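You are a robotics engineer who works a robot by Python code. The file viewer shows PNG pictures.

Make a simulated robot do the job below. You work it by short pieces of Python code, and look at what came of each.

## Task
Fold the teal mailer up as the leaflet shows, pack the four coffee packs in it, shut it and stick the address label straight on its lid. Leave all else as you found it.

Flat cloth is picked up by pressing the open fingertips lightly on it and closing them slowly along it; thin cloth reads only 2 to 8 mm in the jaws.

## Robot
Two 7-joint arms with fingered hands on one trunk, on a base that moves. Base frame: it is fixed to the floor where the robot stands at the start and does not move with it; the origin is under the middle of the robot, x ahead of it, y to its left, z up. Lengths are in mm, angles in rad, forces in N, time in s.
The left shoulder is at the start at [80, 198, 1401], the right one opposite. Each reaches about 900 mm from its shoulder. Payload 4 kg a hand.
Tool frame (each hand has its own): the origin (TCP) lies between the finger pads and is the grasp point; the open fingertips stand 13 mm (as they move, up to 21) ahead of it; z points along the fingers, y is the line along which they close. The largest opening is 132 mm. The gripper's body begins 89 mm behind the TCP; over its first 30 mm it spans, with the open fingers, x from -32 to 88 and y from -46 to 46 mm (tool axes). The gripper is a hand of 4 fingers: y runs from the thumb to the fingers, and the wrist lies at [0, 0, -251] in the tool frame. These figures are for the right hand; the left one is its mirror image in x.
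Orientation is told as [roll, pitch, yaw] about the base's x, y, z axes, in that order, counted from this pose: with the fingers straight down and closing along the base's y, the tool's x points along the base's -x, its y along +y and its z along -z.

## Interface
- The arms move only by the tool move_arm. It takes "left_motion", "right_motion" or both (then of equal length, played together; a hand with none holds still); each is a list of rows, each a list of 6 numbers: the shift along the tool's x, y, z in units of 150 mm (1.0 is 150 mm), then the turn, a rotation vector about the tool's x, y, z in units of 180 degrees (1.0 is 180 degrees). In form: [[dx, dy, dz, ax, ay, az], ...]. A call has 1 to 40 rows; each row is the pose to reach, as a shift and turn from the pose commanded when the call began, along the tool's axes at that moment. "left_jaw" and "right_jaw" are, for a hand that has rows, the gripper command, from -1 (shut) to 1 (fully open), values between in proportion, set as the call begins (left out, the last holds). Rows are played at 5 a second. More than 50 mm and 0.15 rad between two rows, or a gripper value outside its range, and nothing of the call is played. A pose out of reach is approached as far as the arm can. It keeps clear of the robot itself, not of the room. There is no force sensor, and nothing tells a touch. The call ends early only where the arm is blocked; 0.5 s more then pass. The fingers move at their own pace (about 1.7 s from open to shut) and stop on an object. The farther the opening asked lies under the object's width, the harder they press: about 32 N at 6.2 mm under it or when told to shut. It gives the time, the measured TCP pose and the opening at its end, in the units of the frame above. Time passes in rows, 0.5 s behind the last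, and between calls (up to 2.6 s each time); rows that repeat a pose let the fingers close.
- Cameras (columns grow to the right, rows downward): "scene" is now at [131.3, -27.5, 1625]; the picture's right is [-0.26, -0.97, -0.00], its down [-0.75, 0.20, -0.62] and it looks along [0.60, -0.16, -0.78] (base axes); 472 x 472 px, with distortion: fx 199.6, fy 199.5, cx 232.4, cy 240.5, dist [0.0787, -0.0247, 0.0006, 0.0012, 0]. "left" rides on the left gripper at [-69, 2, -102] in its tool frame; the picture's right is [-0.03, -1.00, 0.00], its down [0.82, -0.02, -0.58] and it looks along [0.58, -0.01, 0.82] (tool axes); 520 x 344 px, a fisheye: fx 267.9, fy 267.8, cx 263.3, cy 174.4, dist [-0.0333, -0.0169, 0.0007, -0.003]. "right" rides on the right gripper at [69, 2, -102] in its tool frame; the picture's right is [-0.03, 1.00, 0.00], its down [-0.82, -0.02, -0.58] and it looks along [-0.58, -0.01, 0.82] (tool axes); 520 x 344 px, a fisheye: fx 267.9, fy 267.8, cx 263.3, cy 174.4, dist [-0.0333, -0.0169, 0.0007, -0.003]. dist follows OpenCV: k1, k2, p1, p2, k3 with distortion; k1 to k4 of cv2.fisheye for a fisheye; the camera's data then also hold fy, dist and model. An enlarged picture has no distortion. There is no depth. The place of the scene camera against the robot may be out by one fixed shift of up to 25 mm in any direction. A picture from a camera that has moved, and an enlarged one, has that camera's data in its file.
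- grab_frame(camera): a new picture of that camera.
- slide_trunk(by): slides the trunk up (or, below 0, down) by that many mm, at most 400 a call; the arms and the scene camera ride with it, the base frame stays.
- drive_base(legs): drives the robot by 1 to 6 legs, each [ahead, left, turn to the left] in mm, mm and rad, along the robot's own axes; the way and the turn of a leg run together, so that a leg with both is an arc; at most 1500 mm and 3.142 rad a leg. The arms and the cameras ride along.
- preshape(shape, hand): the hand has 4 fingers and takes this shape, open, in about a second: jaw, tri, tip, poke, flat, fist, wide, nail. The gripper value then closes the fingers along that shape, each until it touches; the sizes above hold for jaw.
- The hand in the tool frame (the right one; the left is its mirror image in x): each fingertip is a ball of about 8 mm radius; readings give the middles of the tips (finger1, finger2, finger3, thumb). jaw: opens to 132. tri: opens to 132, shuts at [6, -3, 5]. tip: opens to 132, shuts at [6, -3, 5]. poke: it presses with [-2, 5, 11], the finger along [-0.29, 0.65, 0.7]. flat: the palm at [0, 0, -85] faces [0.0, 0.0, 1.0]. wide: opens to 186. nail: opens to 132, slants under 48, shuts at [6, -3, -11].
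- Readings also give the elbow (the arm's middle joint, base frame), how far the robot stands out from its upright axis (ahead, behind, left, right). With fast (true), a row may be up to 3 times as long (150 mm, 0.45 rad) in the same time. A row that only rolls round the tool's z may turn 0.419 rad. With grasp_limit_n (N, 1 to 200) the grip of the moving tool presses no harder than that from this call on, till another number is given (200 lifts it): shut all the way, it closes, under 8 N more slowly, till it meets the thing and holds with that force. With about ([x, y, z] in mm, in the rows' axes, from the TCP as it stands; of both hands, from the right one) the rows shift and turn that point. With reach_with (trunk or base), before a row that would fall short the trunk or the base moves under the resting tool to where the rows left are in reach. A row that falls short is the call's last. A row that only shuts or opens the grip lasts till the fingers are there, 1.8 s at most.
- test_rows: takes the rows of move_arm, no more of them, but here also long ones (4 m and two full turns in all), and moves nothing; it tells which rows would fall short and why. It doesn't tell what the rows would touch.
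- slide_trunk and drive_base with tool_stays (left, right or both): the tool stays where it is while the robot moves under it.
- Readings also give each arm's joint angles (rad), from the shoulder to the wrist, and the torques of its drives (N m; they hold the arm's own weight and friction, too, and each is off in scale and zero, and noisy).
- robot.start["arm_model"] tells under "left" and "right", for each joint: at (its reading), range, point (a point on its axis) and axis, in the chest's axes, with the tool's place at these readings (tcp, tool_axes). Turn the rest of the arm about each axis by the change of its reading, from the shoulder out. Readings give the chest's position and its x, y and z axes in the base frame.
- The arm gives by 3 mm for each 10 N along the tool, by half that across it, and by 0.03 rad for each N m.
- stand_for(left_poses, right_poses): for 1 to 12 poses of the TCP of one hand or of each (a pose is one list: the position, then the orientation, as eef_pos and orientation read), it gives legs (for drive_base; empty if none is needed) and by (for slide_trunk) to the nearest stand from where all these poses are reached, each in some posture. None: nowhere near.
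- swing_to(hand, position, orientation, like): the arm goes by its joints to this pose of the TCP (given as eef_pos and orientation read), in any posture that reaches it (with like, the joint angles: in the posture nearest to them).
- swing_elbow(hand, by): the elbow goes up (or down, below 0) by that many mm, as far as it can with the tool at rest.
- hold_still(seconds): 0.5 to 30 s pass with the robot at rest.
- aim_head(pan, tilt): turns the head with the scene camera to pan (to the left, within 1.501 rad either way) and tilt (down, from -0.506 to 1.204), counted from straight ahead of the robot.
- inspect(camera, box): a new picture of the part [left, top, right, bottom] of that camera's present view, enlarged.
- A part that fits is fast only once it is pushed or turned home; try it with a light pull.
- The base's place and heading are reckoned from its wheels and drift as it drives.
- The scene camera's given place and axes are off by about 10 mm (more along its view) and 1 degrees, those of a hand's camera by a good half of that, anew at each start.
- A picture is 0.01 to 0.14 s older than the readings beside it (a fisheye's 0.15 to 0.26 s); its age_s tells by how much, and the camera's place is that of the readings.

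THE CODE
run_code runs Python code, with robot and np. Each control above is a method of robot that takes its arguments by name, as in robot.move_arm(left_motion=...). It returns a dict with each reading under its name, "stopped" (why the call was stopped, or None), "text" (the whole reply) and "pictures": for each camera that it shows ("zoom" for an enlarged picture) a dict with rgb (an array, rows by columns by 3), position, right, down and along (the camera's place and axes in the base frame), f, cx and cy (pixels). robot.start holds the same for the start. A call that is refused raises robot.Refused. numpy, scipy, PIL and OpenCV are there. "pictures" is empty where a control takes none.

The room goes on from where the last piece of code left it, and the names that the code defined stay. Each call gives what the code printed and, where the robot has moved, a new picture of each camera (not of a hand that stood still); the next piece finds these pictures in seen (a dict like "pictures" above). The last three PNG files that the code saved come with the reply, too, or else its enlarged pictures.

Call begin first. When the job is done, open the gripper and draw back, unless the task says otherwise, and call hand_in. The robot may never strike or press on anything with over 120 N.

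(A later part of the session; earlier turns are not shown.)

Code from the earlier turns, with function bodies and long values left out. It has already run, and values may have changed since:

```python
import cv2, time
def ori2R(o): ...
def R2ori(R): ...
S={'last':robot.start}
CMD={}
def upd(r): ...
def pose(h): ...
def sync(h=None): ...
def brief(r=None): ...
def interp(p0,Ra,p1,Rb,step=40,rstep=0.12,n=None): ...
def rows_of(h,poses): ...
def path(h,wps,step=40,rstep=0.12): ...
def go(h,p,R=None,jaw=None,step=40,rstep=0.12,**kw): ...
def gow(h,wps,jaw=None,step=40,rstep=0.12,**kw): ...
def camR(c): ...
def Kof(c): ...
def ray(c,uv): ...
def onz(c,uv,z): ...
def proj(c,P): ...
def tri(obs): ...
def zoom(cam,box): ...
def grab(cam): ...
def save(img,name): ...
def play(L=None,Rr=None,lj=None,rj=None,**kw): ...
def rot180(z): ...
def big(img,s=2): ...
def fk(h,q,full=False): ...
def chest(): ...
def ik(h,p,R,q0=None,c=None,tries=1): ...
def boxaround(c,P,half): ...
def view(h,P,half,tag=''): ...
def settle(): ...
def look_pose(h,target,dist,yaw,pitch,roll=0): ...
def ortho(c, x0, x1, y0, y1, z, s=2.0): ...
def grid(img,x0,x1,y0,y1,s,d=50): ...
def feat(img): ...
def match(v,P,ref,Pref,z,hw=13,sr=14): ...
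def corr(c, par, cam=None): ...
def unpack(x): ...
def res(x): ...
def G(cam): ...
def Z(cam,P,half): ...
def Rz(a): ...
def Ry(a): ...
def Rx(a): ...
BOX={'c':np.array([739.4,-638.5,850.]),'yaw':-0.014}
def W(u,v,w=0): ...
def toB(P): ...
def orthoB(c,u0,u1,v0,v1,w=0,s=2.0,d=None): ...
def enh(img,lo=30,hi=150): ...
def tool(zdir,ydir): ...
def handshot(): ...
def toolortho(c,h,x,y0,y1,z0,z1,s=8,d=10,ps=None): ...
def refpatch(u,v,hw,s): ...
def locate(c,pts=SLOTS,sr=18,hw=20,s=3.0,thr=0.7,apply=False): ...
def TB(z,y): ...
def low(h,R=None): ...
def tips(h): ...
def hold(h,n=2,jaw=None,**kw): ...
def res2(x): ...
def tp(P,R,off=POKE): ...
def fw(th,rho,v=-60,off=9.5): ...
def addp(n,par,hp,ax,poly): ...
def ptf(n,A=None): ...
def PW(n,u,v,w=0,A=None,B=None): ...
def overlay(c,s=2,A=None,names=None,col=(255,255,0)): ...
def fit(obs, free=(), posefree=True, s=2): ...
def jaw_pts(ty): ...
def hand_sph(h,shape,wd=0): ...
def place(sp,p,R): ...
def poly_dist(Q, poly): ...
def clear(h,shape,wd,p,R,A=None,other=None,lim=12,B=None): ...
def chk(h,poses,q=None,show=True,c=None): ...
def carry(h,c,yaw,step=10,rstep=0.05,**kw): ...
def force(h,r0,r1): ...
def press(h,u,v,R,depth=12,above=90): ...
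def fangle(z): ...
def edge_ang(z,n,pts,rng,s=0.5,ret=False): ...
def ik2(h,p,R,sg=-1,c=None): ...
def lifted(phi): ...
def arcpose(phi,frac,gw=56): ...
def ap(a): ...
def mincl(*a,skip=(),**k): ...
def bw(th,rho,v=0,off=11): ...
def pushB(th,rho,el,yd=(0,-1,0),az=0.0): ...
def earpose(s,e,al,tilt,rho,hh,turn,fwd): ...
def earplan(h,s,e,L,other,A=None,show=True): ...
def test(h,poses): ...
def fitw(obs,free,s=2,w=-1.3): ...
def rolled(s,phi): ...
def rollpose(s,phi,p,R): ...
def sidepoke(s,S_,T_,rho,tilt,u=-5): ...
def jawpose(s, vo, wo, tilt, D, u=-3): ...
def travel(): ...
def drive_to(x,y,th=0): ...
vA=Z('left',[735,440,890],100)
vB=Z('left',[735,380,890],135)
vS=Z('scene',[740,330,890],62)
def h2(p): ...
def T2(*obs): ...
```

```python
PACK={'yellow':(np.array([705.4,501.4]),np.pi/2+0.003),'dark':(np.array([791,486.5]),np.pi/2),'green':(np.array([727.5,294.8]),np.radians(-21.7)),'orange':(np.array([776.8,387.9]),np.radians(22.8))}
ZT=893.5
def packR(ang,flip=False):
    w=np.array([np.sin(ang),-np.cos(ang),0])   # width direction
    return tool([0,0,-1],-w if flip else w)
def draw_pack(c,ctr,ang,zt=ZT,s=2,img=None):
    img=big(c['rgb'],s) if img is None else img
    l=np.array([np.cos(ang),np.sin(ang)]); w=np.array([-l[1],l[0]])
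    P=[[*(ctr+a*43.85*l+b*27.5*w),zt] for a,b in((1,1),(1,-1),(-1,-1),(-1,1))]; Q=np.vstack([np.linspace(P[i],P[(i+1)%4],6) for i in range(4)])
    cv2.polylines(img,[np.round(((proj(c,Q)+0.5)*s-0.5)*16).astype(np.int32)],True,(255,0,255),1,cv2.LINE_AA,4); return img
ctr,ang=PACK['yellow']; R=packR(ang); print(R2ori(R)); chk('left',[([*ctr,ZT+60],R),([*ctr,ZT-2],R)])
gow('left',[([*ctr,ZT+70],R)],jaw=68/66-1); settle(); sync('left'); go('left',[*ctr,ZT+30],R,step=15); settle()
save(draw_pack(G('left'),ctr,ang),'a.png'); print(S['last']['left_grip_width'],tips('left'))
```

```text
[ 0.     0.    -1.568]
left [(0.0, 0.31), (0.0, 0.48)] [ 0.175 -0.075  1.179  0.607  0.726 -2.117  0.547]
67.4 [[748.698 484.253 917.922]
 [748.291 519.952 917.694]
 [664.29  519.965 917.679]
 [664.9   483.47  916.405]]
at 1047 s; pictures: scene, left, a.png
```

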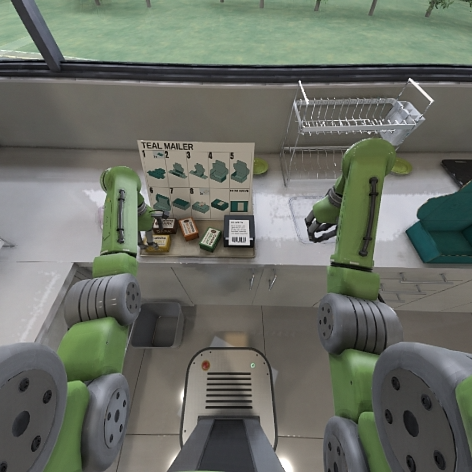

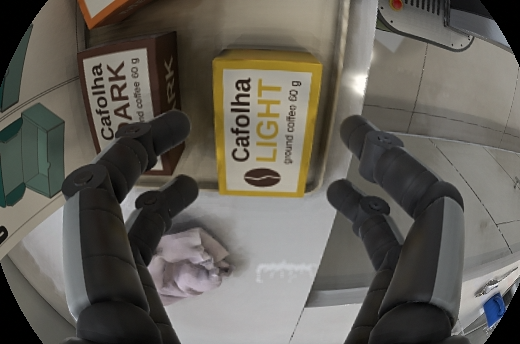

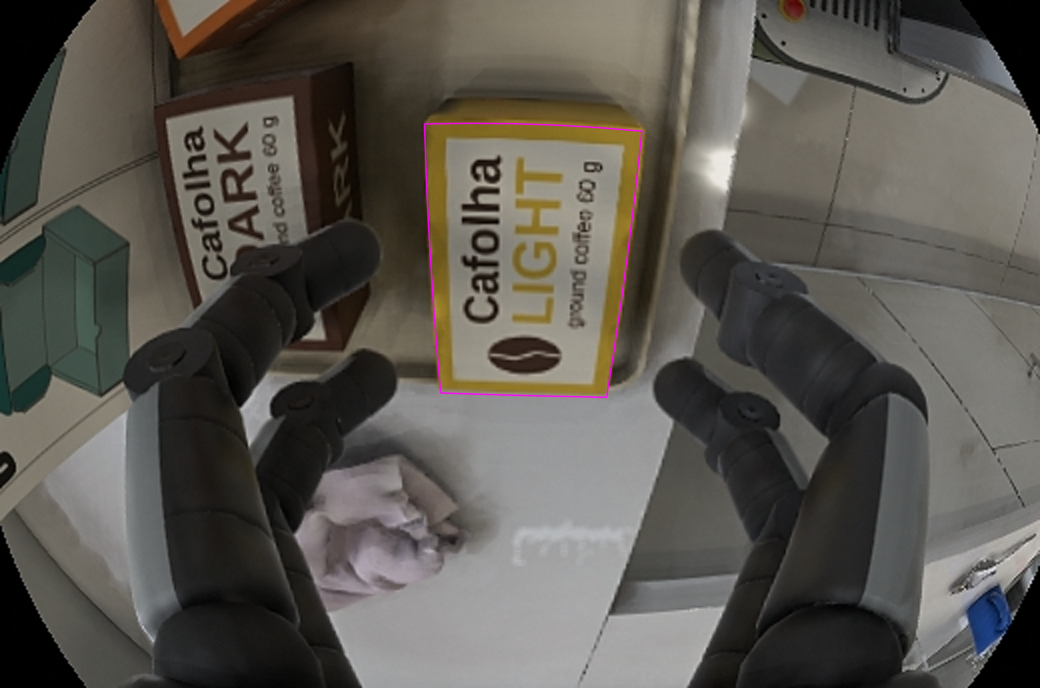

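```python
go('left',[*ctr,ZT-5],R,step=8); r=hold('left',6,-1,grasp_limit_n=10); print(r['left_grip_width'],pose('left')[0])
go('left',[*ctr,ZT+40],R,step=10); go('left',[670,490,1010],R,step=30); settle(); print(S['last']['left_grip_width'])
hold('right',2,1,grasp_limit_n=10); go('right',[660,160,1030],ori2R([0,0,0])); settle(); sync('right')
vR=Z('right',[750,190,910],110); save(big(vR['rgb']),'a.png')
```

```text
50.1 [706.8 501.9 888.3]
50.1
at 1057 s; pictures: scene, right, left, a.png
```

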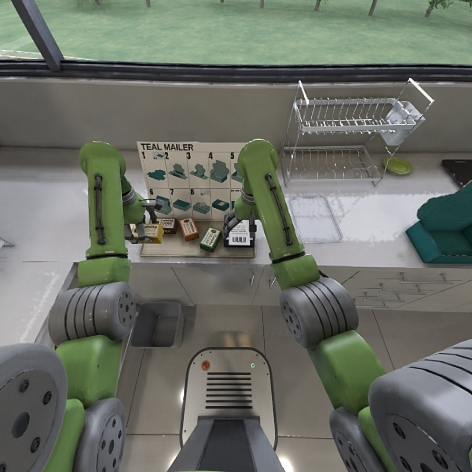

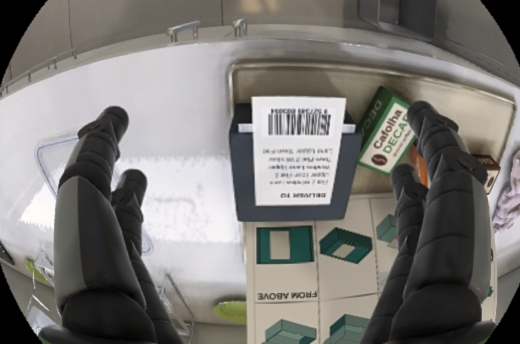

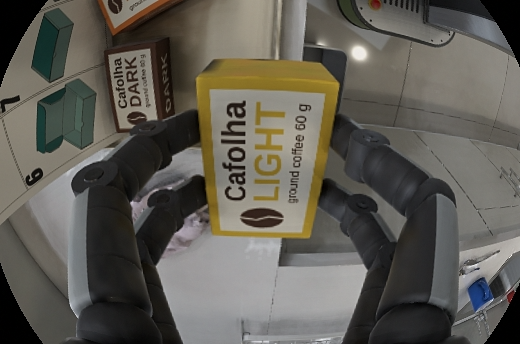

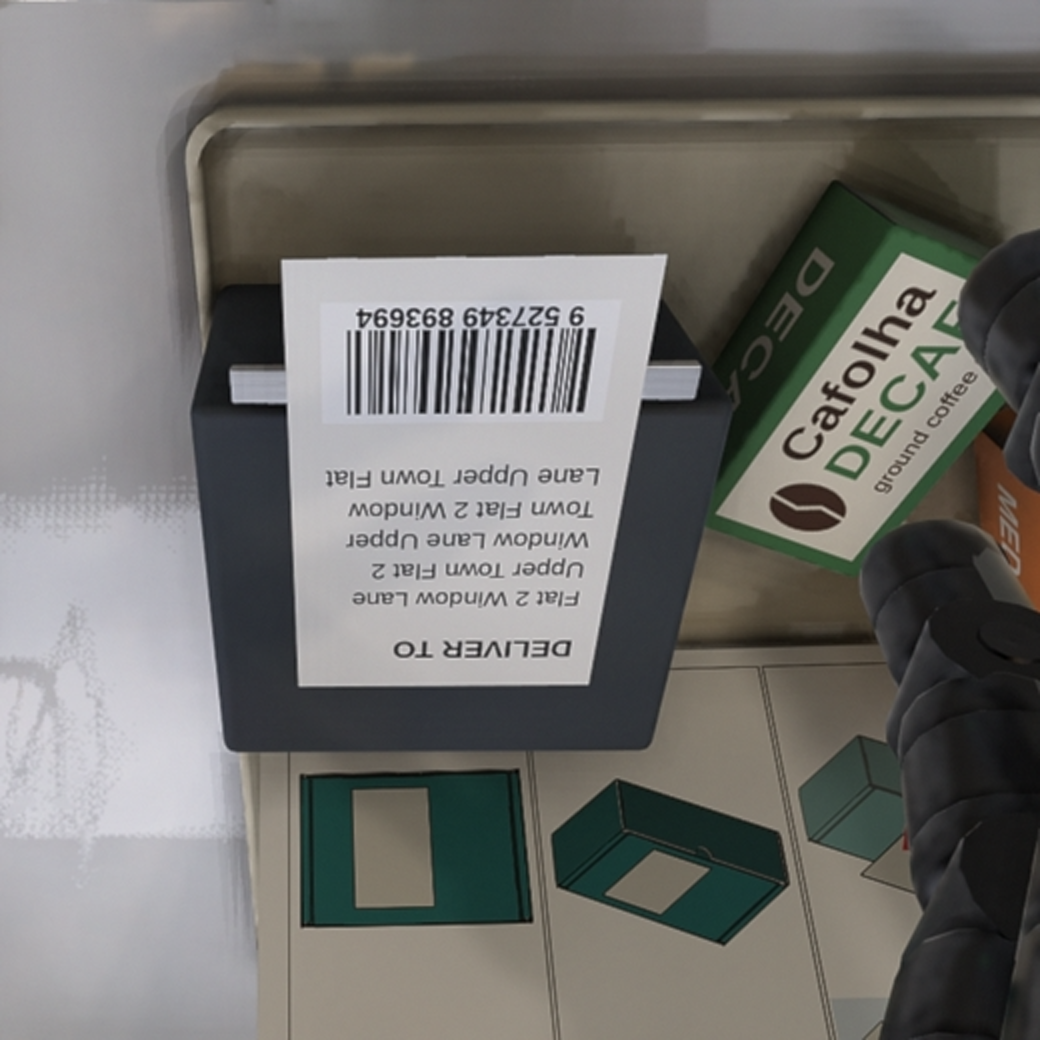

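```python
print('label',T2((vR,(281,260)),(vS,(840,557))),T2((vR,(667,254)),(vS,(679,555))),T2((vR,(298,686)),(vS,(832,365))),T2((vR,(589,684)),(vS,(684,363))))
print('bar',T2((vR,(230,366)),(vS,(863,513))),T2((vR,(701,366)),(vS,(656,511))))
print('disp',T2((vR,(191,407)),(vS,(882,499))),T2((vR,(732,403)),(vS,(639,497))),T2((vR,(226,750)),(vS,(870,329))),T2((vR,(650,748)),(vS,(646,325))))
print('green',T2((vR,(710,524)),(vS,(625,449)),(vB,(91,617))),T2((vR,(896,225)),(vS,(552,580)),(vB,(152,408))))
```

```text
label (array([667. , 146.2, 934.3]), [0.5, 0.5]) (array([668.7, 222.2, 931.1]), [0.5, 0.5]) (array([793. , 144.3, 919.1]), [0.5, 0.5]) (array([785.6, 222. , 928.4]), [0.2, 0.2])
bar (array([682. , 136.2, 949.5]), [0.4, 0.4]) (array([693.4, 233.7, 930.5]), [0.6, 0.6])
disp (array([693.4, 126.6, 944.2]), [0.0, 0.0]) (array([702.5, 242.4, 929.3]), [0.3, 0.3]) (array([811.5, 123.8, 925.9]), [0.9, 0.9]) (array([810.7, 242.3, 927.9]), [0.3, 0.3])
green (array([753.1, 254.7, 899.3]), [1.7, 2.7, 1.2]) (array([676.7, 285.4, 893.8]), [1.0, 0.5, 1.4])
at 1057 s; pictures: none, as the robot has not moved
```

```python
x,y,_=S['last']['robot x, y, heading']
RLp=packR(np.pi/2)
def travel2(RL,RR,z=1030):
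    x,y,_=S['last']['robot x, y, heading']
    play(L=path('left',[([x+480,y+270,z],RL)]),Rr=path('right',[([x+470,y-270,z],RR)]))
travel2(RLp,ori2R([0,0,0]))
drive_to(175,-605)
z=Z('scene',W(0,0,60),55); save(overlay(z,names=['F','lid','dL','dR','tuck','TL','TR']),'a.png')
```

```text
dev right [-2.3 -1.7 -2.5] [ 0.003 -0.001 -0.003]
[170.6, -591.8, 0.006]
at 1065 s; pictures: scene, right, left, a.png
```

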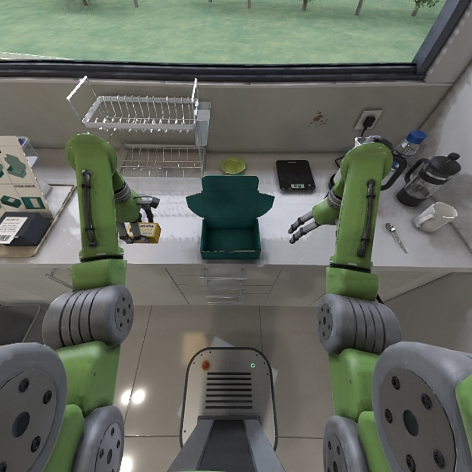

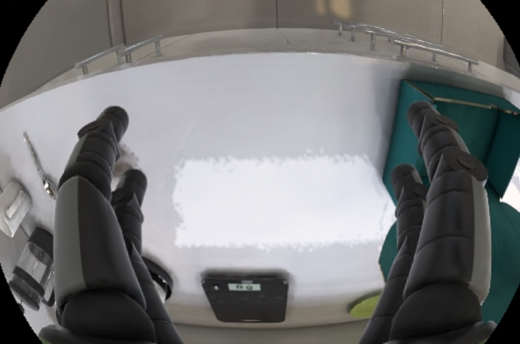

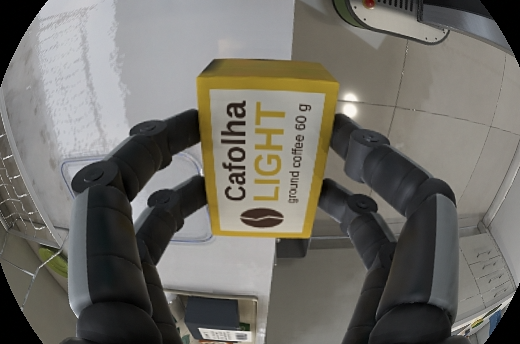

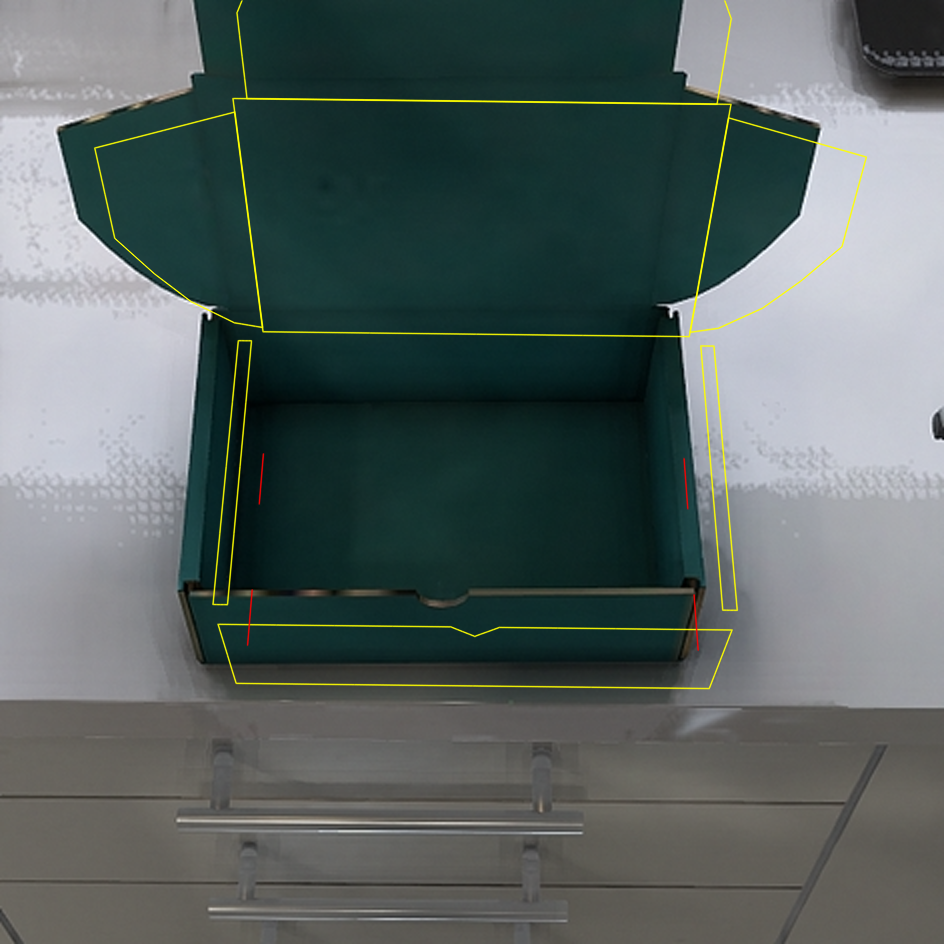

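```python
fit([(z,(192,75),'lid',279,97.5),(z,(685,74),'lid',279,-97.5),(z,(58,129),'dL',252,156),(z,(820,128),'dR',252,-156),(z,(190,590),'F',-139.5,105.7),(z,(693,589),'F',-139.5,-105.7),(z,(204,657),'F',-71,105.7),(z,(678,656),'F',-71,-105.7),(z,(210,309),'B',140,105.7),(z,(670,308),'B',140,-105.7)],['F','B','lid'])
REF2=(z,dict(BOX))
def locate2(c,sr=30,hw=16,s=3.0,pts=[(-74,104),(-74,-104),(72,104),(72,-104),(-77,0)],w=68.5):
    A=[];B=[]
    for u,v in pts:
        b=dict(BOX); BOX.update(REF2[1]); t=orthoB(REF2[0],u-hw,u+hw,v-hw,v+hw,w,s); BOX.update(b)
        o=orthoB(c,u-hw-sr,u+hw+sr,v-hw-sr,v+hw+sr,w,s)
        f=lambda im:np.log(im.astype(np.float32)+10)
        m=cv2.matchTemplate(f(o),f(t),cv2.TM_CCOEFF_NORMED); _,mx,_,loc=cv2.minMaxLoc(m)
        d=(sr-loc[1]/s,sr-loc[0]/s); print('  ',(u,v),np.round(d,1),round(mx,2))
        if mx>0.8: A.append((u,v));B.append((u+d[0],v+d[1]))
    A=np.array(A,float);B=np.array(B);a=A-A.mean(0);b=B-B.mean(0)
    th=np.arctan2((a[:,0]*b[:,1]-a[:,1]*b[:,0]).sum(),(a*b).sum()); t=B.mean(0)-Rz(th)[:2,:2]@A.mean(0)
    BOX['c']=W(t[0],t[1],0); BOX['yaw']+=th; print(BOX)
save(overlay(z,names=['F','lid','dL','dR','tuck','TL','TR','base']),'a.png')
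RB=TB([0,0,-1],[1,0,0]); pp=W(0,45,36.2-5)
print(clear('left','jaw',66,pp,RB,lim=15)); chk('left',[(pp+[0,0,90],RB),(pp,RB)])
gow('left',[(W(-8,60,135),RB)]); settle(); sync('left'); go('left',W(0,45,120),RB); settle()
save(overlay(G('left'),names=['F','B','TL','TR','IL','base']),'b.png')
```

```text
res [ 0.4  0.4  0.4  0.7 -0.6 -0.9  0.4 -0.8 -1.4  0.2  0.9 -0.4  1.4  0.4 -1.3 -0.2  0.5  0.2 -0.6  0.2]
{'c': array([ 723.182, -590.335,  853.2  ]), 'yaw': np.float64(0.01743000588273295)} {'F': np.float64(87.1), 'B': np.float64(88.0), 'lid': np.float64(-0.8)}
{'F': (13.7, 'f3m'), 'B': (13.0, 'f1m'), 'lid': (12.1, 'f1p')}
left [(0.0, 0.44), (0.0, 0.54)] [-0.325  0.126  0.991  0.572  0.708 -2.086  1.043]
dev left [-0.037  0.283 -3.   ] [ 0.    -0.002 -0.002]
at 1069 s; pictures: scene, left, a.png, b.png
```

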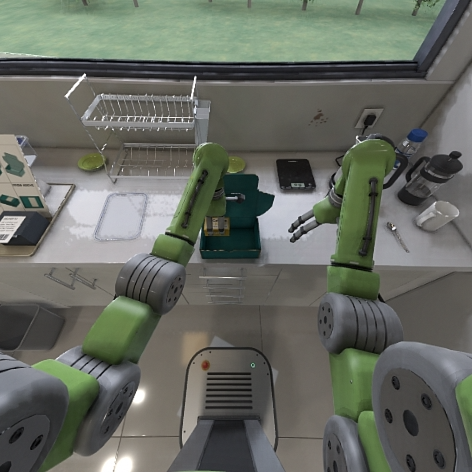

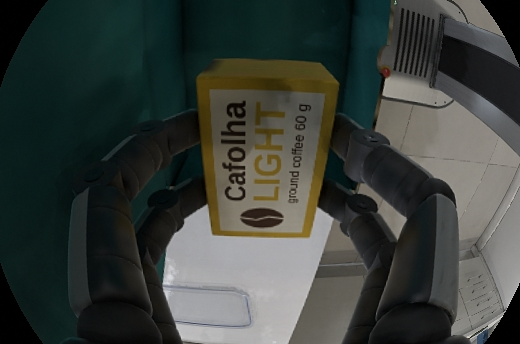

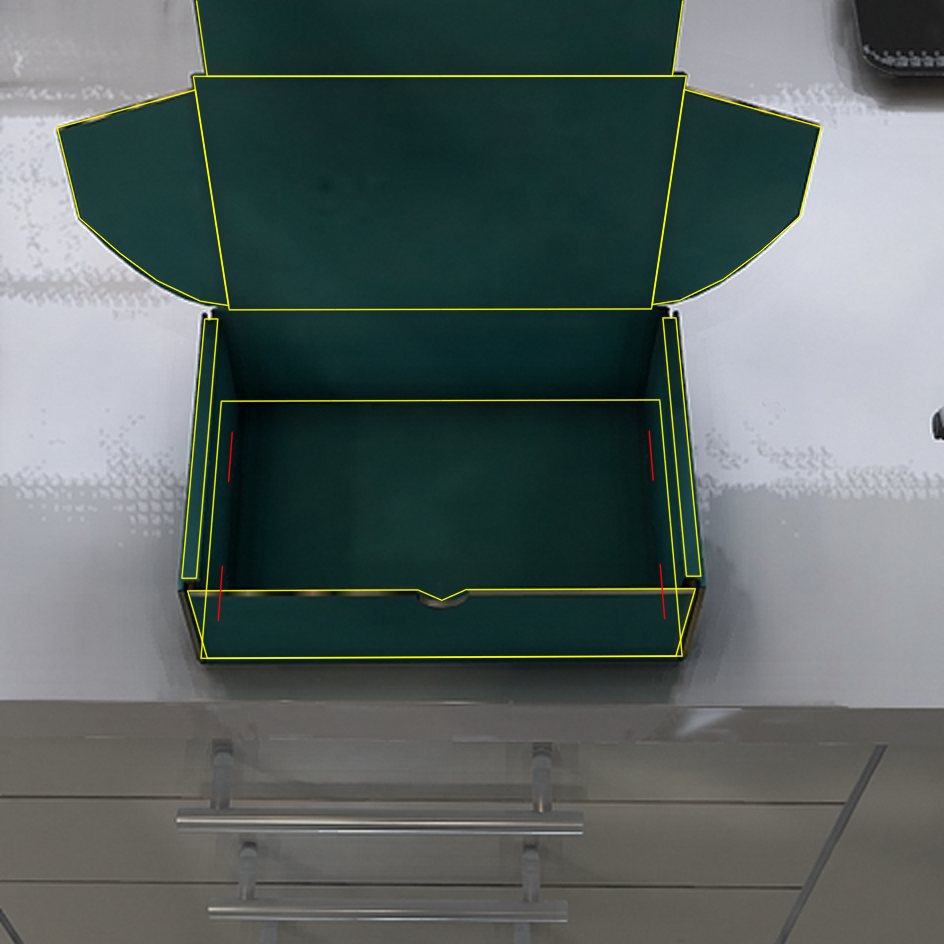

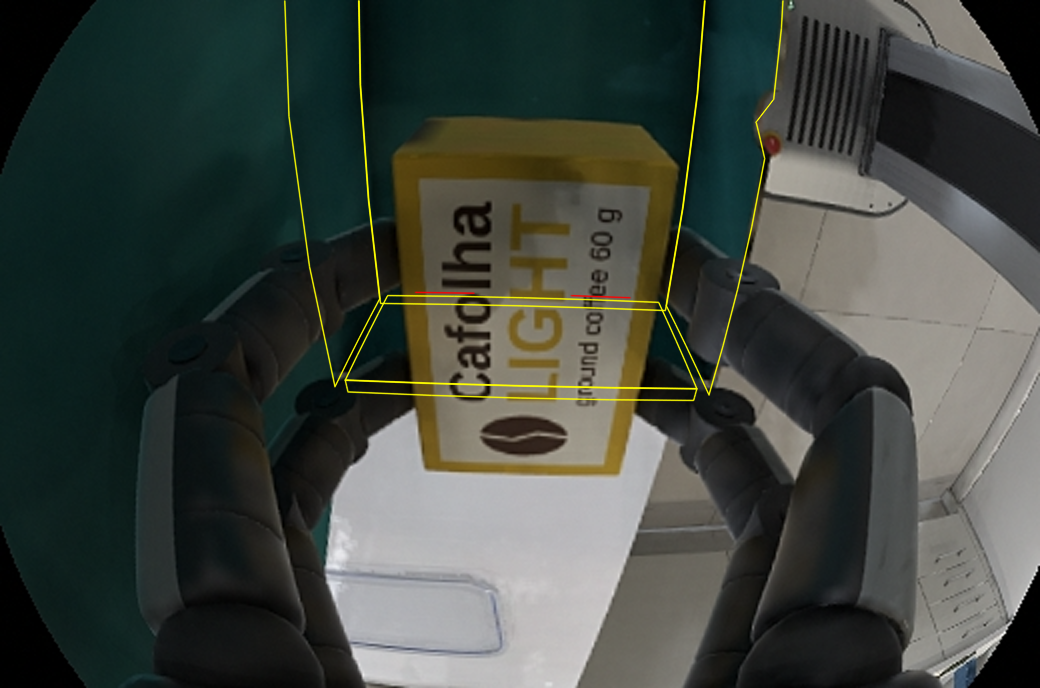

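```python
def exact(h,p,R,step=8):
    # move, then correct the remaining offset
    go(h,p,R,step=step); settle(); e=np.array(p)-pose(h)[0]; CMD[h]=(CMD[h][0]-e,CMD[h][1])
    if np.linalg.norm(e)>1.0: go(h,p,R,step=step)
    return np.round(e,1)
print(exact('left',W(5,45.3,48),RB,12)); go('left',W(5,45.3,31),RB,step=4); settle(); print(toB(pose('left')[0]))
hold('left',5,64/66-1); go('left',W(0,45,125),RB,step=15); go('left',W(-40,260,160),RB)
upd(robot.preshape(shape='poke',hand='right')); settle(); sync()
RK=TB([0.05,0,-1],[0,1,0])
for u in(-34,7.5): print(clear('right','poke',0,*tp(W(u,45,29),RK),lim=15))
chk('right',[tp(W(-34,45,110),RK),tp(W(-34,45,29),RK),tp(W(7.5,45,29),RK)])
z=Z('scene',W(0,0,40),50); locate2(z,sr=6); save(draw_pack(z,W(5,45.3)[:2],BOX['yaw']+np.pi/2,853.2+36.2),'a.png')
```

```text
[ 0.4 -0.4 -2.7]
[ 5.108 45.252 33.   ]
{'F': (11.5, 'f0m'), 'eFL': (6.6, 'f0m'), 'SL': (6.3, 'f0m'), 'TL': (0.7, 'f0m'), 'IL': (0.4, 'f0m')}
{'lid': (11.6, 'lamp'), 'eFL': (11.9, 'f0m'), 'eBL': (9.5, 'f1m'), 'SL': (6.3, 'f0m'), 'TL': (0.7, 'f0m'), 'IL': (0.4, 'f0m')}
right [(0.0, 0.47), (0.0, 0.66), (0.0, 0.56)] [-0.471  0.28   0.833  0.595  0.664 -2.045 -0.425]
   (-74, 104) [0. 0.] 0.99
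   (-74, -104) [0. 0.] 0.98
   (72, 104) [0. 0.] 0.99
   (72, -104) [0. 0.] 0.98
   (-77, 0) [0. 0.] 0.82
{'c': array([ 723.182, -590.335,  853.2  ]), 'yaw': np.float64(0.01743000588273295)}
at 1082 s; pictures: scene, right, left, a.png
```

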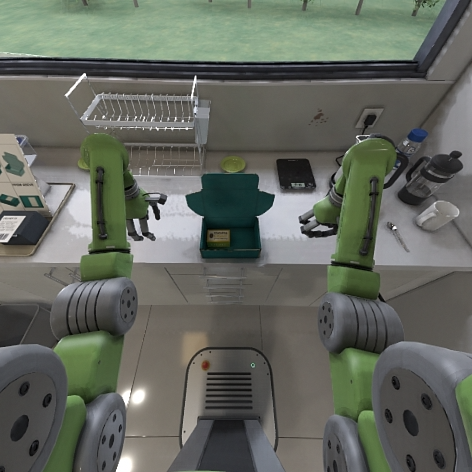

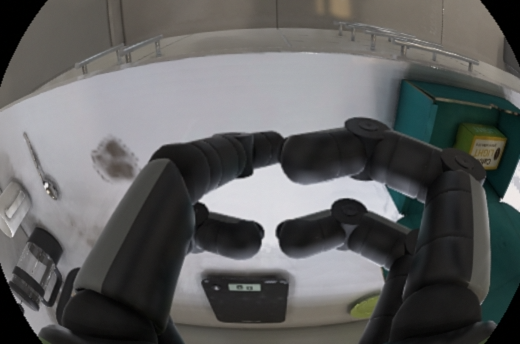

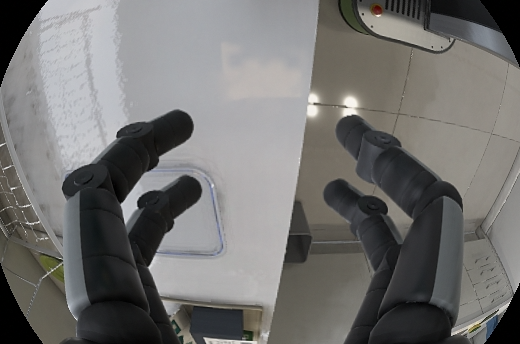

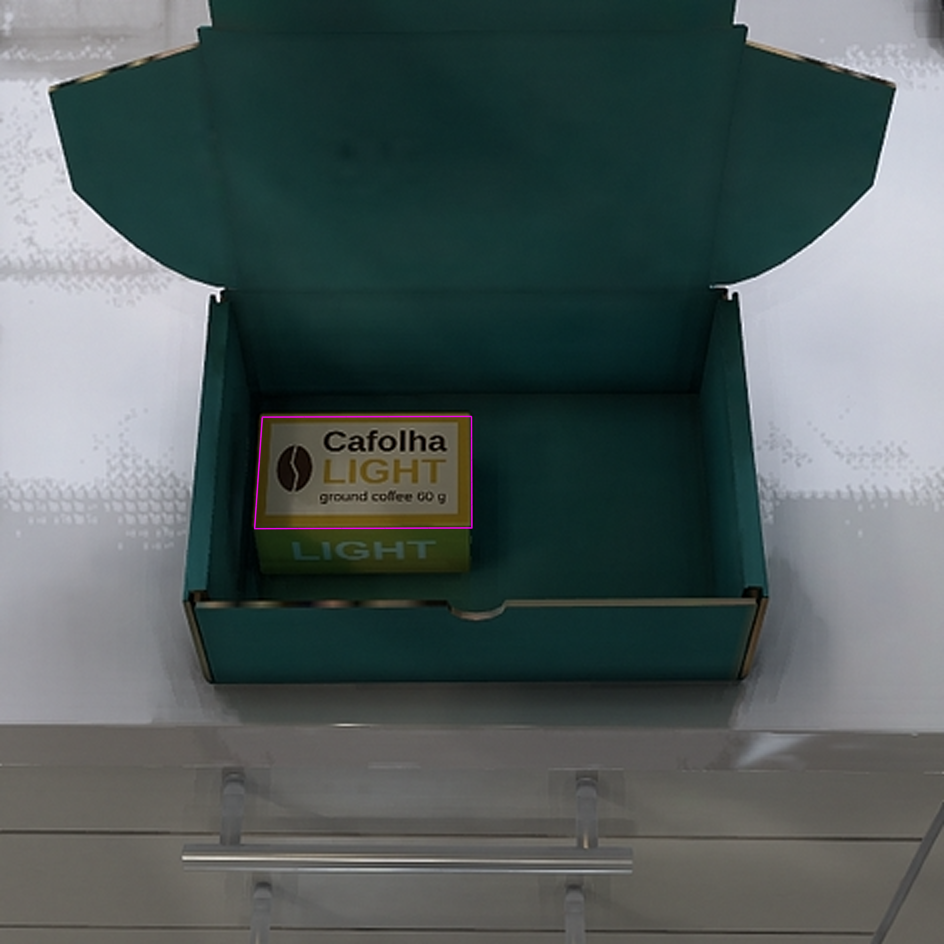

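```python
def nudge_back(v,u0,u1,tl):
    RK=TB([0.05,tl,-1],[0,1,0])
    print([clear('right','poke',0,*tp(W(u,v,29),RK),lim=6) for u in(u0,u1)])
    gow('right',[tp(W(u0,v-20,125),RK)]); exact('right',*tp(W(u0,v,85),RK),step=15)
    gow('right',[tp(W(u0,v,29),RK)+(8,),tp(W(u1,v,29),RK)+(3,)]); settle(); print(toB(tips('right'))[3])
    gow('right',[tp(W(u1-10,v,31),RK)+(5,),tp(W(u1-15,v,125),RK)+(15,),(W(-60,-270,170),ori2R([0,0,0]))])
nudge_back(45.3,-35,8,0.17); settle()
z=Z('scene',W(0,0,40),50); locate2(z,sr=8); save(draw_pack(z,W(43.5,45.3)[:2],BOX['yaw']+np.pi/2,853.2+37),'a.png')
```

```text
[{}, {}]
[ 7.844 44.74  26.454]
   (-74, 104) [5.3 3. ] 0.98
   (-74, -104) [1. 3.] 0.97
   (72, 104) [5.7 0. ] 0.98
   (72, -104) [0.7 0. ] 0.98
   (-77, 0) [3. 3.] 0.91
{'c': array([ 726.286, -588.831,  853.2  ]), 'yaw': np.float64(-0.00423755249883272)}
at 1098 s; pictures: scene, right, a.png
```

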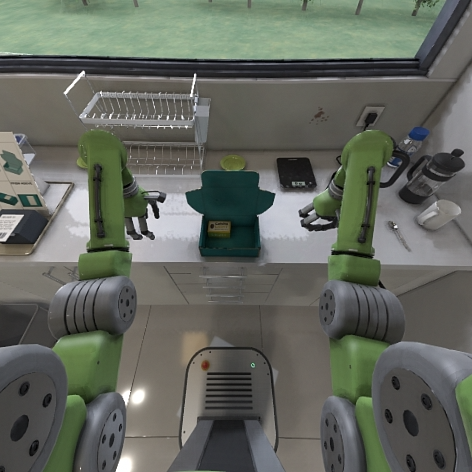

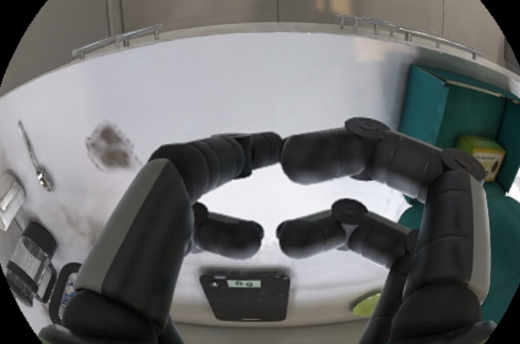

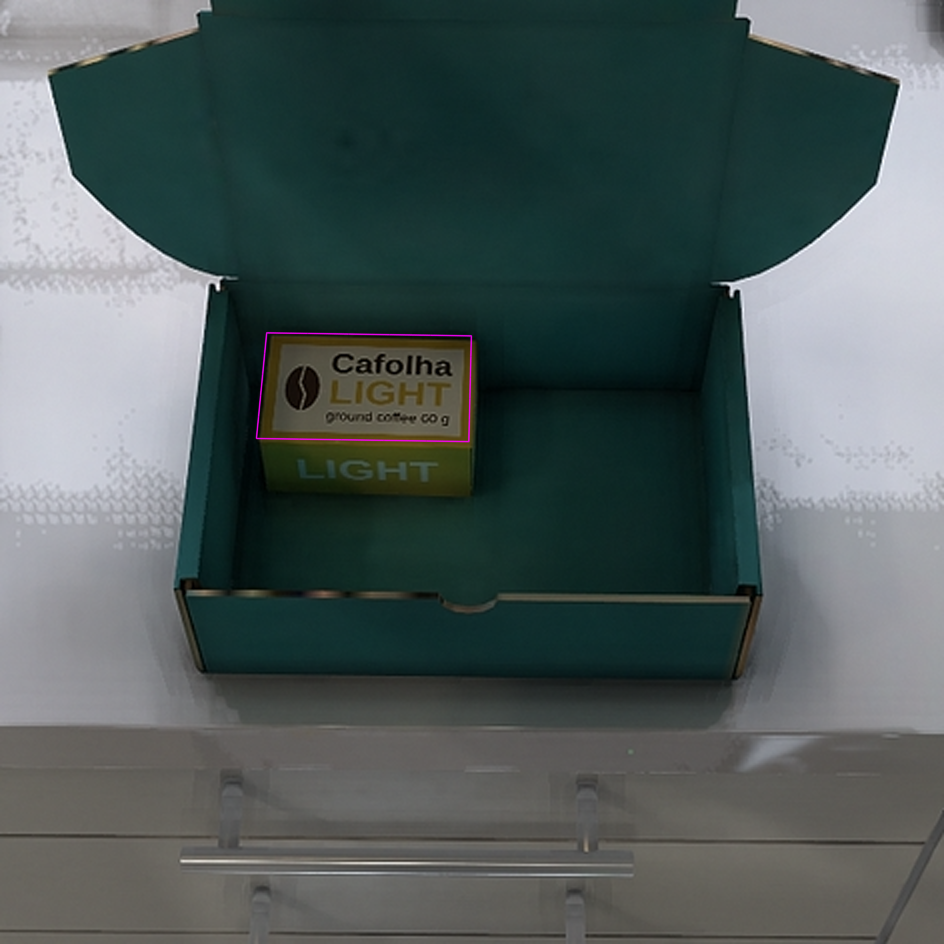

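```python
def orthoP(c,ctr,ang,a,b,z,s=2.5):
    l=np.array([np.cos(ang),np.sin(ang),0]); w=np.array([-l[1],l[0],0])
    U,V=np.meshgrid(np.arange(-a,a,1/s),np.arange(-b,b,1/s),indexing='ij')
    P=np.array([*ctr,z])+U.reshape(-1,1)*l+V.reshape(-1,1)*w; uv=proj(c,P).astype(np.float32)
    return cv2.remap(c['rgb'],uv[:,0].reshape(U.shape),uv[:,1].reshape(U.shape),cv2.INTER_CUBIC)
PT={n:orthoP(v,*PACK[n],43,27,ZT) for n,v in(('yellow',vA),('dark',vA),('orange',vB),('green',vB))}
def findpack(c,n,ctr,ang,z=ZT,sr=35,ar=0.08,s=2.5):
    best=None
    for da in np.arange(-ar,ar+1e-6,0.01):
        o=orthoP(c,ctr,ang+da,43+sr,27+sr,z); m=cv2.matchTemplate(o,PT[n],cv2.TM_CCOEFF_NORMED); _,mx,_,loc=cv2.minMaxLoc(m)
        if best is None or mx>best[0]:
            a=ang+da; l=np.array([np.cos(a),np.sin(a)]); w=np.array([-l[1],l[0]]); best=(mx,np.array(ctr)+(loc[1]/s-sr)*l+(loc[0]/s-sr)*w,a)
    print(n,round(best[0],2),np.round(best[1],1),round(best[2],3)); return best[1],best[2]
upd(robot.preshape(shape='jaw',hand='right')); settle(); sync()
travel2(ori2R([0,0,np.pi]),ori2R([0,0,0])); hold('left',2,1)
drive_to(185,235)
v1=Z('left',[770,430,890],110); vS2=Z('scene',[740,330,890],62)
for n in('dark','orange'): PACK[n]=findpack(v1,n,*PACK[n])
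findpack(vS2,'orange',*PACK['orange']); PACK['green']=findpack(vS2,'green',*PACK['green'])
img=None
for n in('dark','orange','green'): img=draw_pack(vS2,*PACK[n],img=img)
save(img,'a.png')
```

```text
STOPPED None ['right hand out of reach, approached as far as the arm can: row 1 (row 1: joint 3, 6 at its end (1 is at the shoulder); short by 11.0 mm and 0.0 rad)']
[185.3, 225.4, 0.011]
dark 0.96 [779.  497.7] 1.591
orange 0.93 [765.2 397.8] 0.418
orange 0.95 [764.8 399.2] 0.418
green 0.96 [718.4 305.3] -0.359
at 1108 s; pictures: scene, right, left, a.png
```

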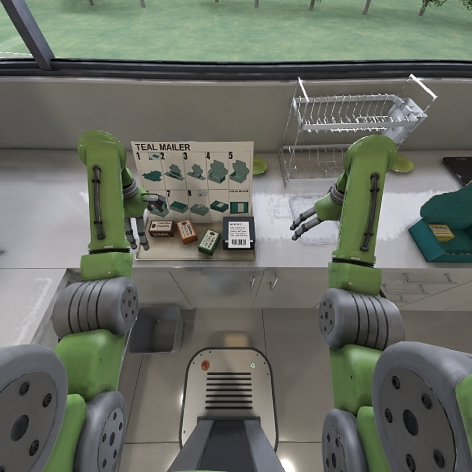

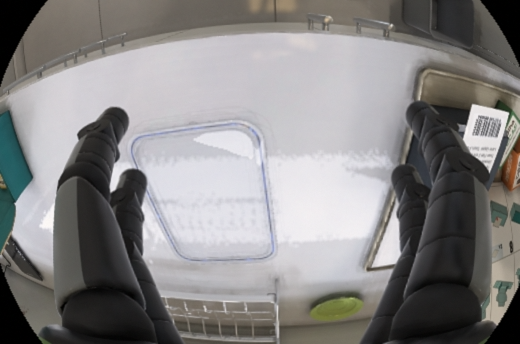

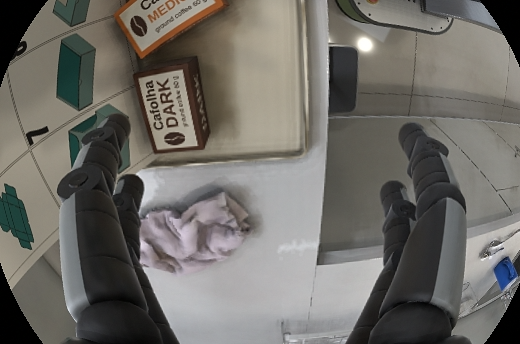

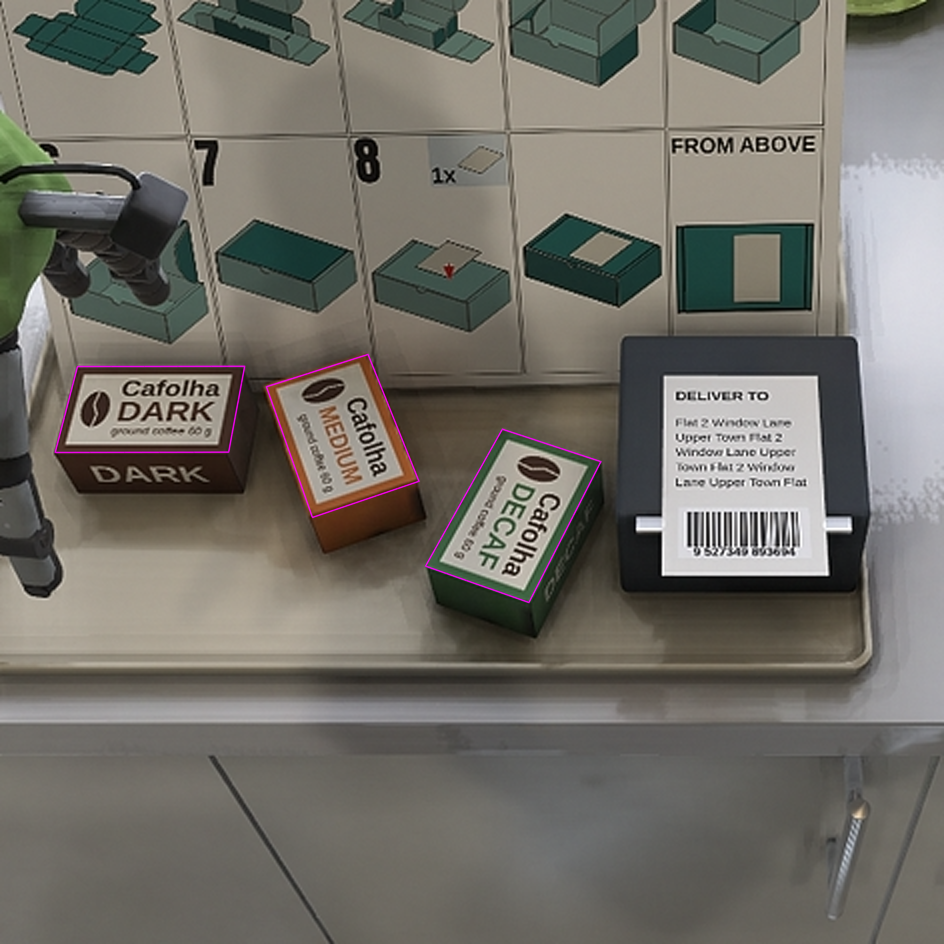

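```python
print('foot',onz(vS2,[h2((450,388)),h2((600,386))],857.3))
ctr,ang=PACK['dark']; R=packR(ang); chk('left',[([*ctr,ZT+60],R),([*ctr,ZT-5],R)])
gow('left',[([ctr[0]-20,ctr[1],ZT+80],R)],jaw=66/66-1); settle(); sync('left'); print(exact('left',[*ctr,ZT+25],R,15)); settle()
c=G('left'); findpack(Z('left',[*ctr,ZT],90),'dark',ctr,ang,sr=8,ar=0.03); save(draw_pack(c,ctr,ang),'a.png')
```

```text
foot [[821.925 351.915 857.3  ]
 [824.788 269.237 857.3  ]]
left [(0.0, 0.52), (0.0, 0.57)] [ 0.13   0.275  0.844  0.608  0.741 -2.142  0.619]
[-0.8  1.9  0.7]
dark 0.91 [778.2 498.4] 1.591
at 1112 s; pictures: scene, left, a.png
```

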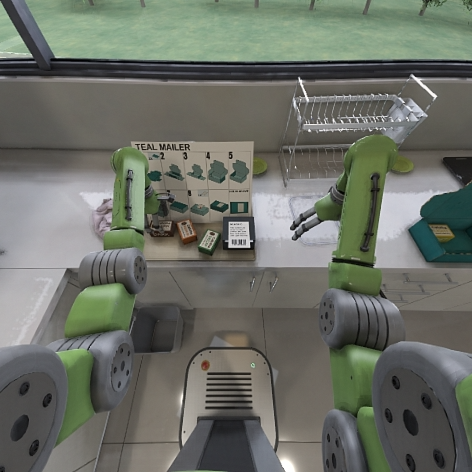

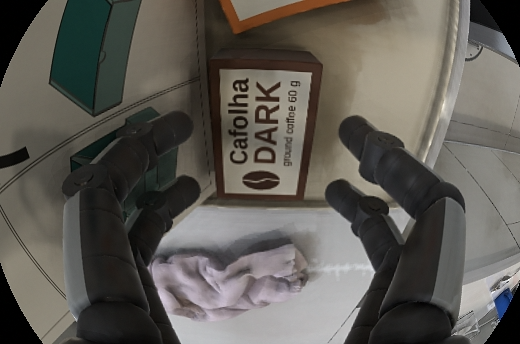

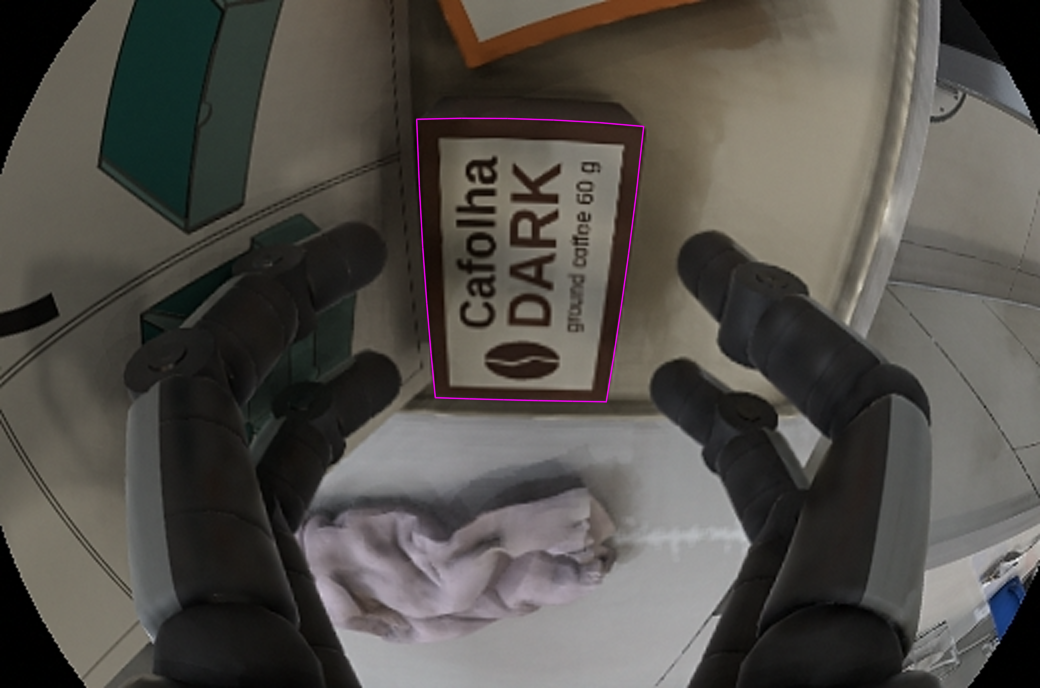

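```python
X,e=T2((c,(100,165)),(vS2,(261,220))); print(X,e); lean=np.degrees(np.arctan2(X[0]-820,X[2]-857)); print(lean)
if lean>25:
    hold('left',2,63/66-1); go('left',[*ctr,ZT-4],R,step=5); r=hold('left',6,-1,grasp_limit_n=10); print(r['left_grip_width'],pose('left')[0])
    go('left',[ctr[0]-5,ctr[1],ZT+45],R,step=8); go('left',[670,500,1010],R,step=30); settle(); print(S['last']['left_grip_width'])
    ctr,ang=PACK['green']; l=np.array([np.cos(ang),np.sin(ang),0]); w=np.array([-l[1],l[0],0]); R=tool([0,0,-1],l); pg=np.array([*ctr,0])+5*w
    print(R2ori(R)); chk('right',[(pg+[0,0,ZT+90],R),(pg+[0,0,ZT-5],R)]); test('right',path('right',[([680,100,1040],None),(pg+[0,0,ZT+100],R),(pg+[0,0,ZT-5],R)]))
```

```text
[876.5 448.3 930.7] [0.5, 0.5]
37.47454743546768
50.7 [777.3 498.6 891.7]
50.9
[ 0.    0.   -1.93]
right [(0.0, 0.19), (0.0, 0.27)] [-0.547  0.329  0.981  0.304  0.648 -1.973  1.565]
right hand would fall short: row 1, 2, 3, 4 (row 1: joint 3, 6 at its end (1 is at the shoulder); short by 25.0 mm and 0.0 rad; another posture of the arm reaches the last pose; with reach_with the robot looks for a place from which the rows are in reach)
at 1121 s; pictures: scene, left
```

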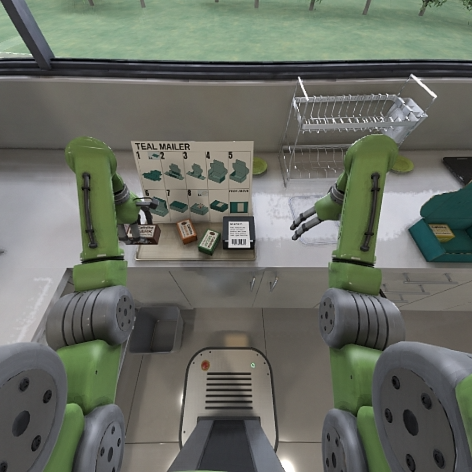

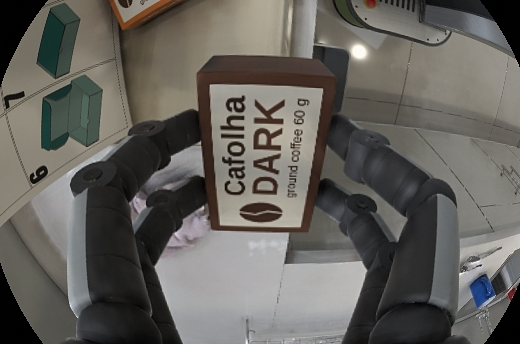

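```python
brief(); sync('right'); GRIPZ_L=891.7-857.3
P=path('right',[([700,0,1005],ori2R([0,-0.1,0])),([700,150,1005],ori2R([0,-0.1,-0.9])),(pg+[0,0,ZT+105],R)])
if test('right',P+[(pg+[0,0,ZT-5],R)]):
    play(Rr=P,rj=104/66-1); settle(); sync('right'); print(exact('right',pg+[0,0,ZT+55],R,15)); settle()
    c=G('right'); ctr,ang=findpack(Z('right',[*ctr,ZT],90),'green',ctr,ang,sr=8,ar=0.03); save(draw_pack(c,ctr,ang),'a.png'); print(tips('right'))
```

```text
t 1121.1 stopped None
  left [667.6, 501.2, 1010.3] [-0.004, 0.006, -1.546] w 50.9 jaw q [0.178, -0.319, 1.641, 0.702, 1.169, -2.731, 1.007] elb [380.1, 443.6, 1163.2]
  right [665.5, -47.5, 1025.8] [-0.005, 0.0, 0.005] w 131.6 jaw q [0.197, -0.354, 1.684, 0.728, 1.271, -2.84, -0.487] elb [381.0, 5.3, 1168.0]
every row is in reach
[-0.4  0.1 -0.6]
green 0.92 [718.3 306.2] -0.349
[[782.752 305.09  944.478]
 [770.112 272.664 944.343]
 [657.753 313.38  944.222]
 [670.619 348.392 944.359]]
at 1129 s; pictures: scene, right, a.png
```

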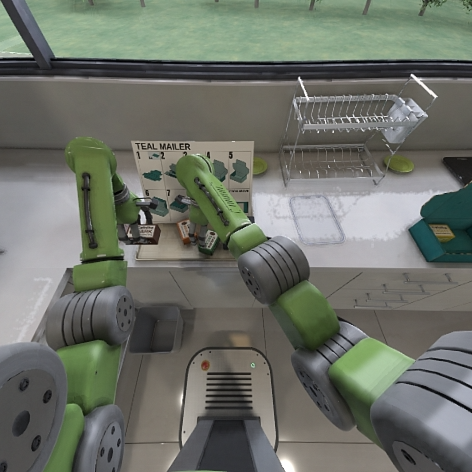

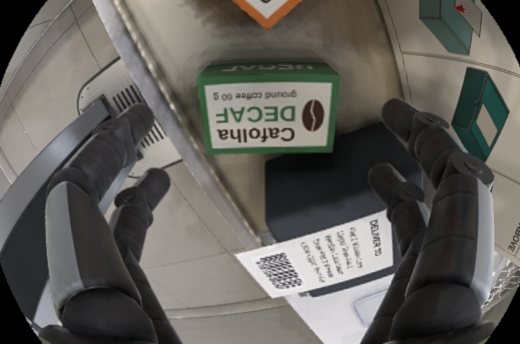

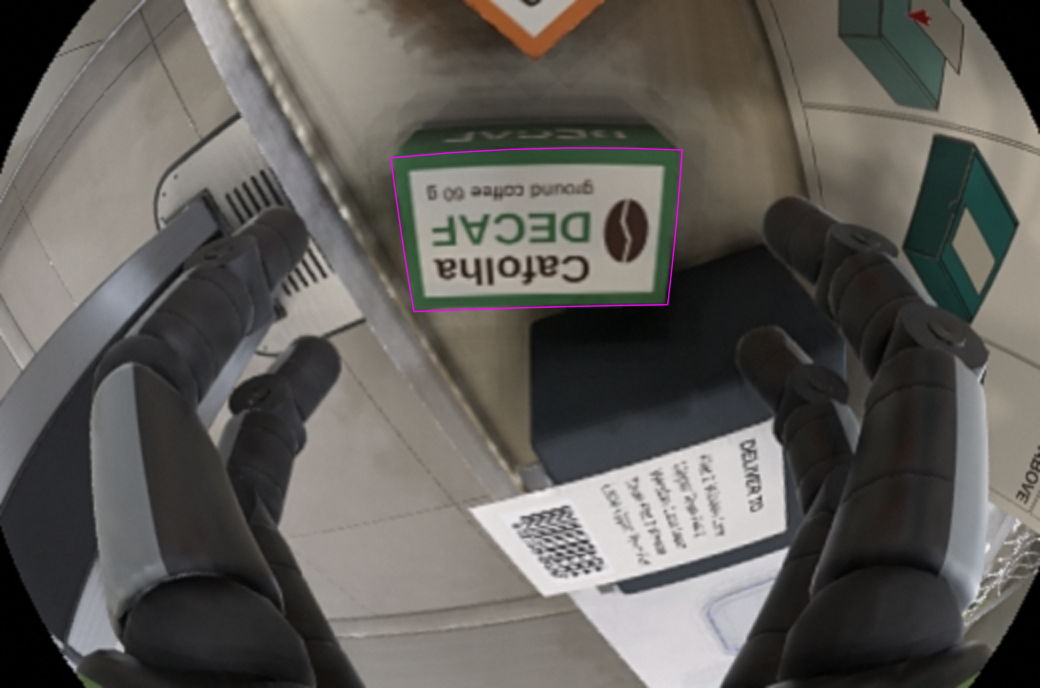

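```python
pg=np.array([*ctr,0])+4.5*w
go('right',pg+[0,0,ZT-6],R,step=6); r=hold('right',6,-1,grasp_limit_n=10); print(r['right_grip_width'],pose('right')[0])
GRIPZ_R=pose('right')[0][2]-857.3
go('right',pg+[0,5,ZT+60],R,step=8); go('right',pg+[-10,5,1000],R,step=15); settle()
zg=Z('right',pose('right')[0],110); save(big(zg['rgb']),'a.png')
x,y,_=S['last']['robot x, y, heading']
gow('right',[([690,100,1005],ori2R([0,0,-1.0])),([x+490,y-270,1005],ori2R([0,0,0]))]); print(S['last']['right_grip_width'])
```

```text
80.9 [718.9 310.3 887.3]
dev right [-2.771  0.235 -1.3  ] [ 0.002 -0.004 -0.001]
dev right [-3.1 -0.2  0.2] [-0.008  0.     0.   ]
80.6
at 1142 s; pictures: scene, right, a.png
```

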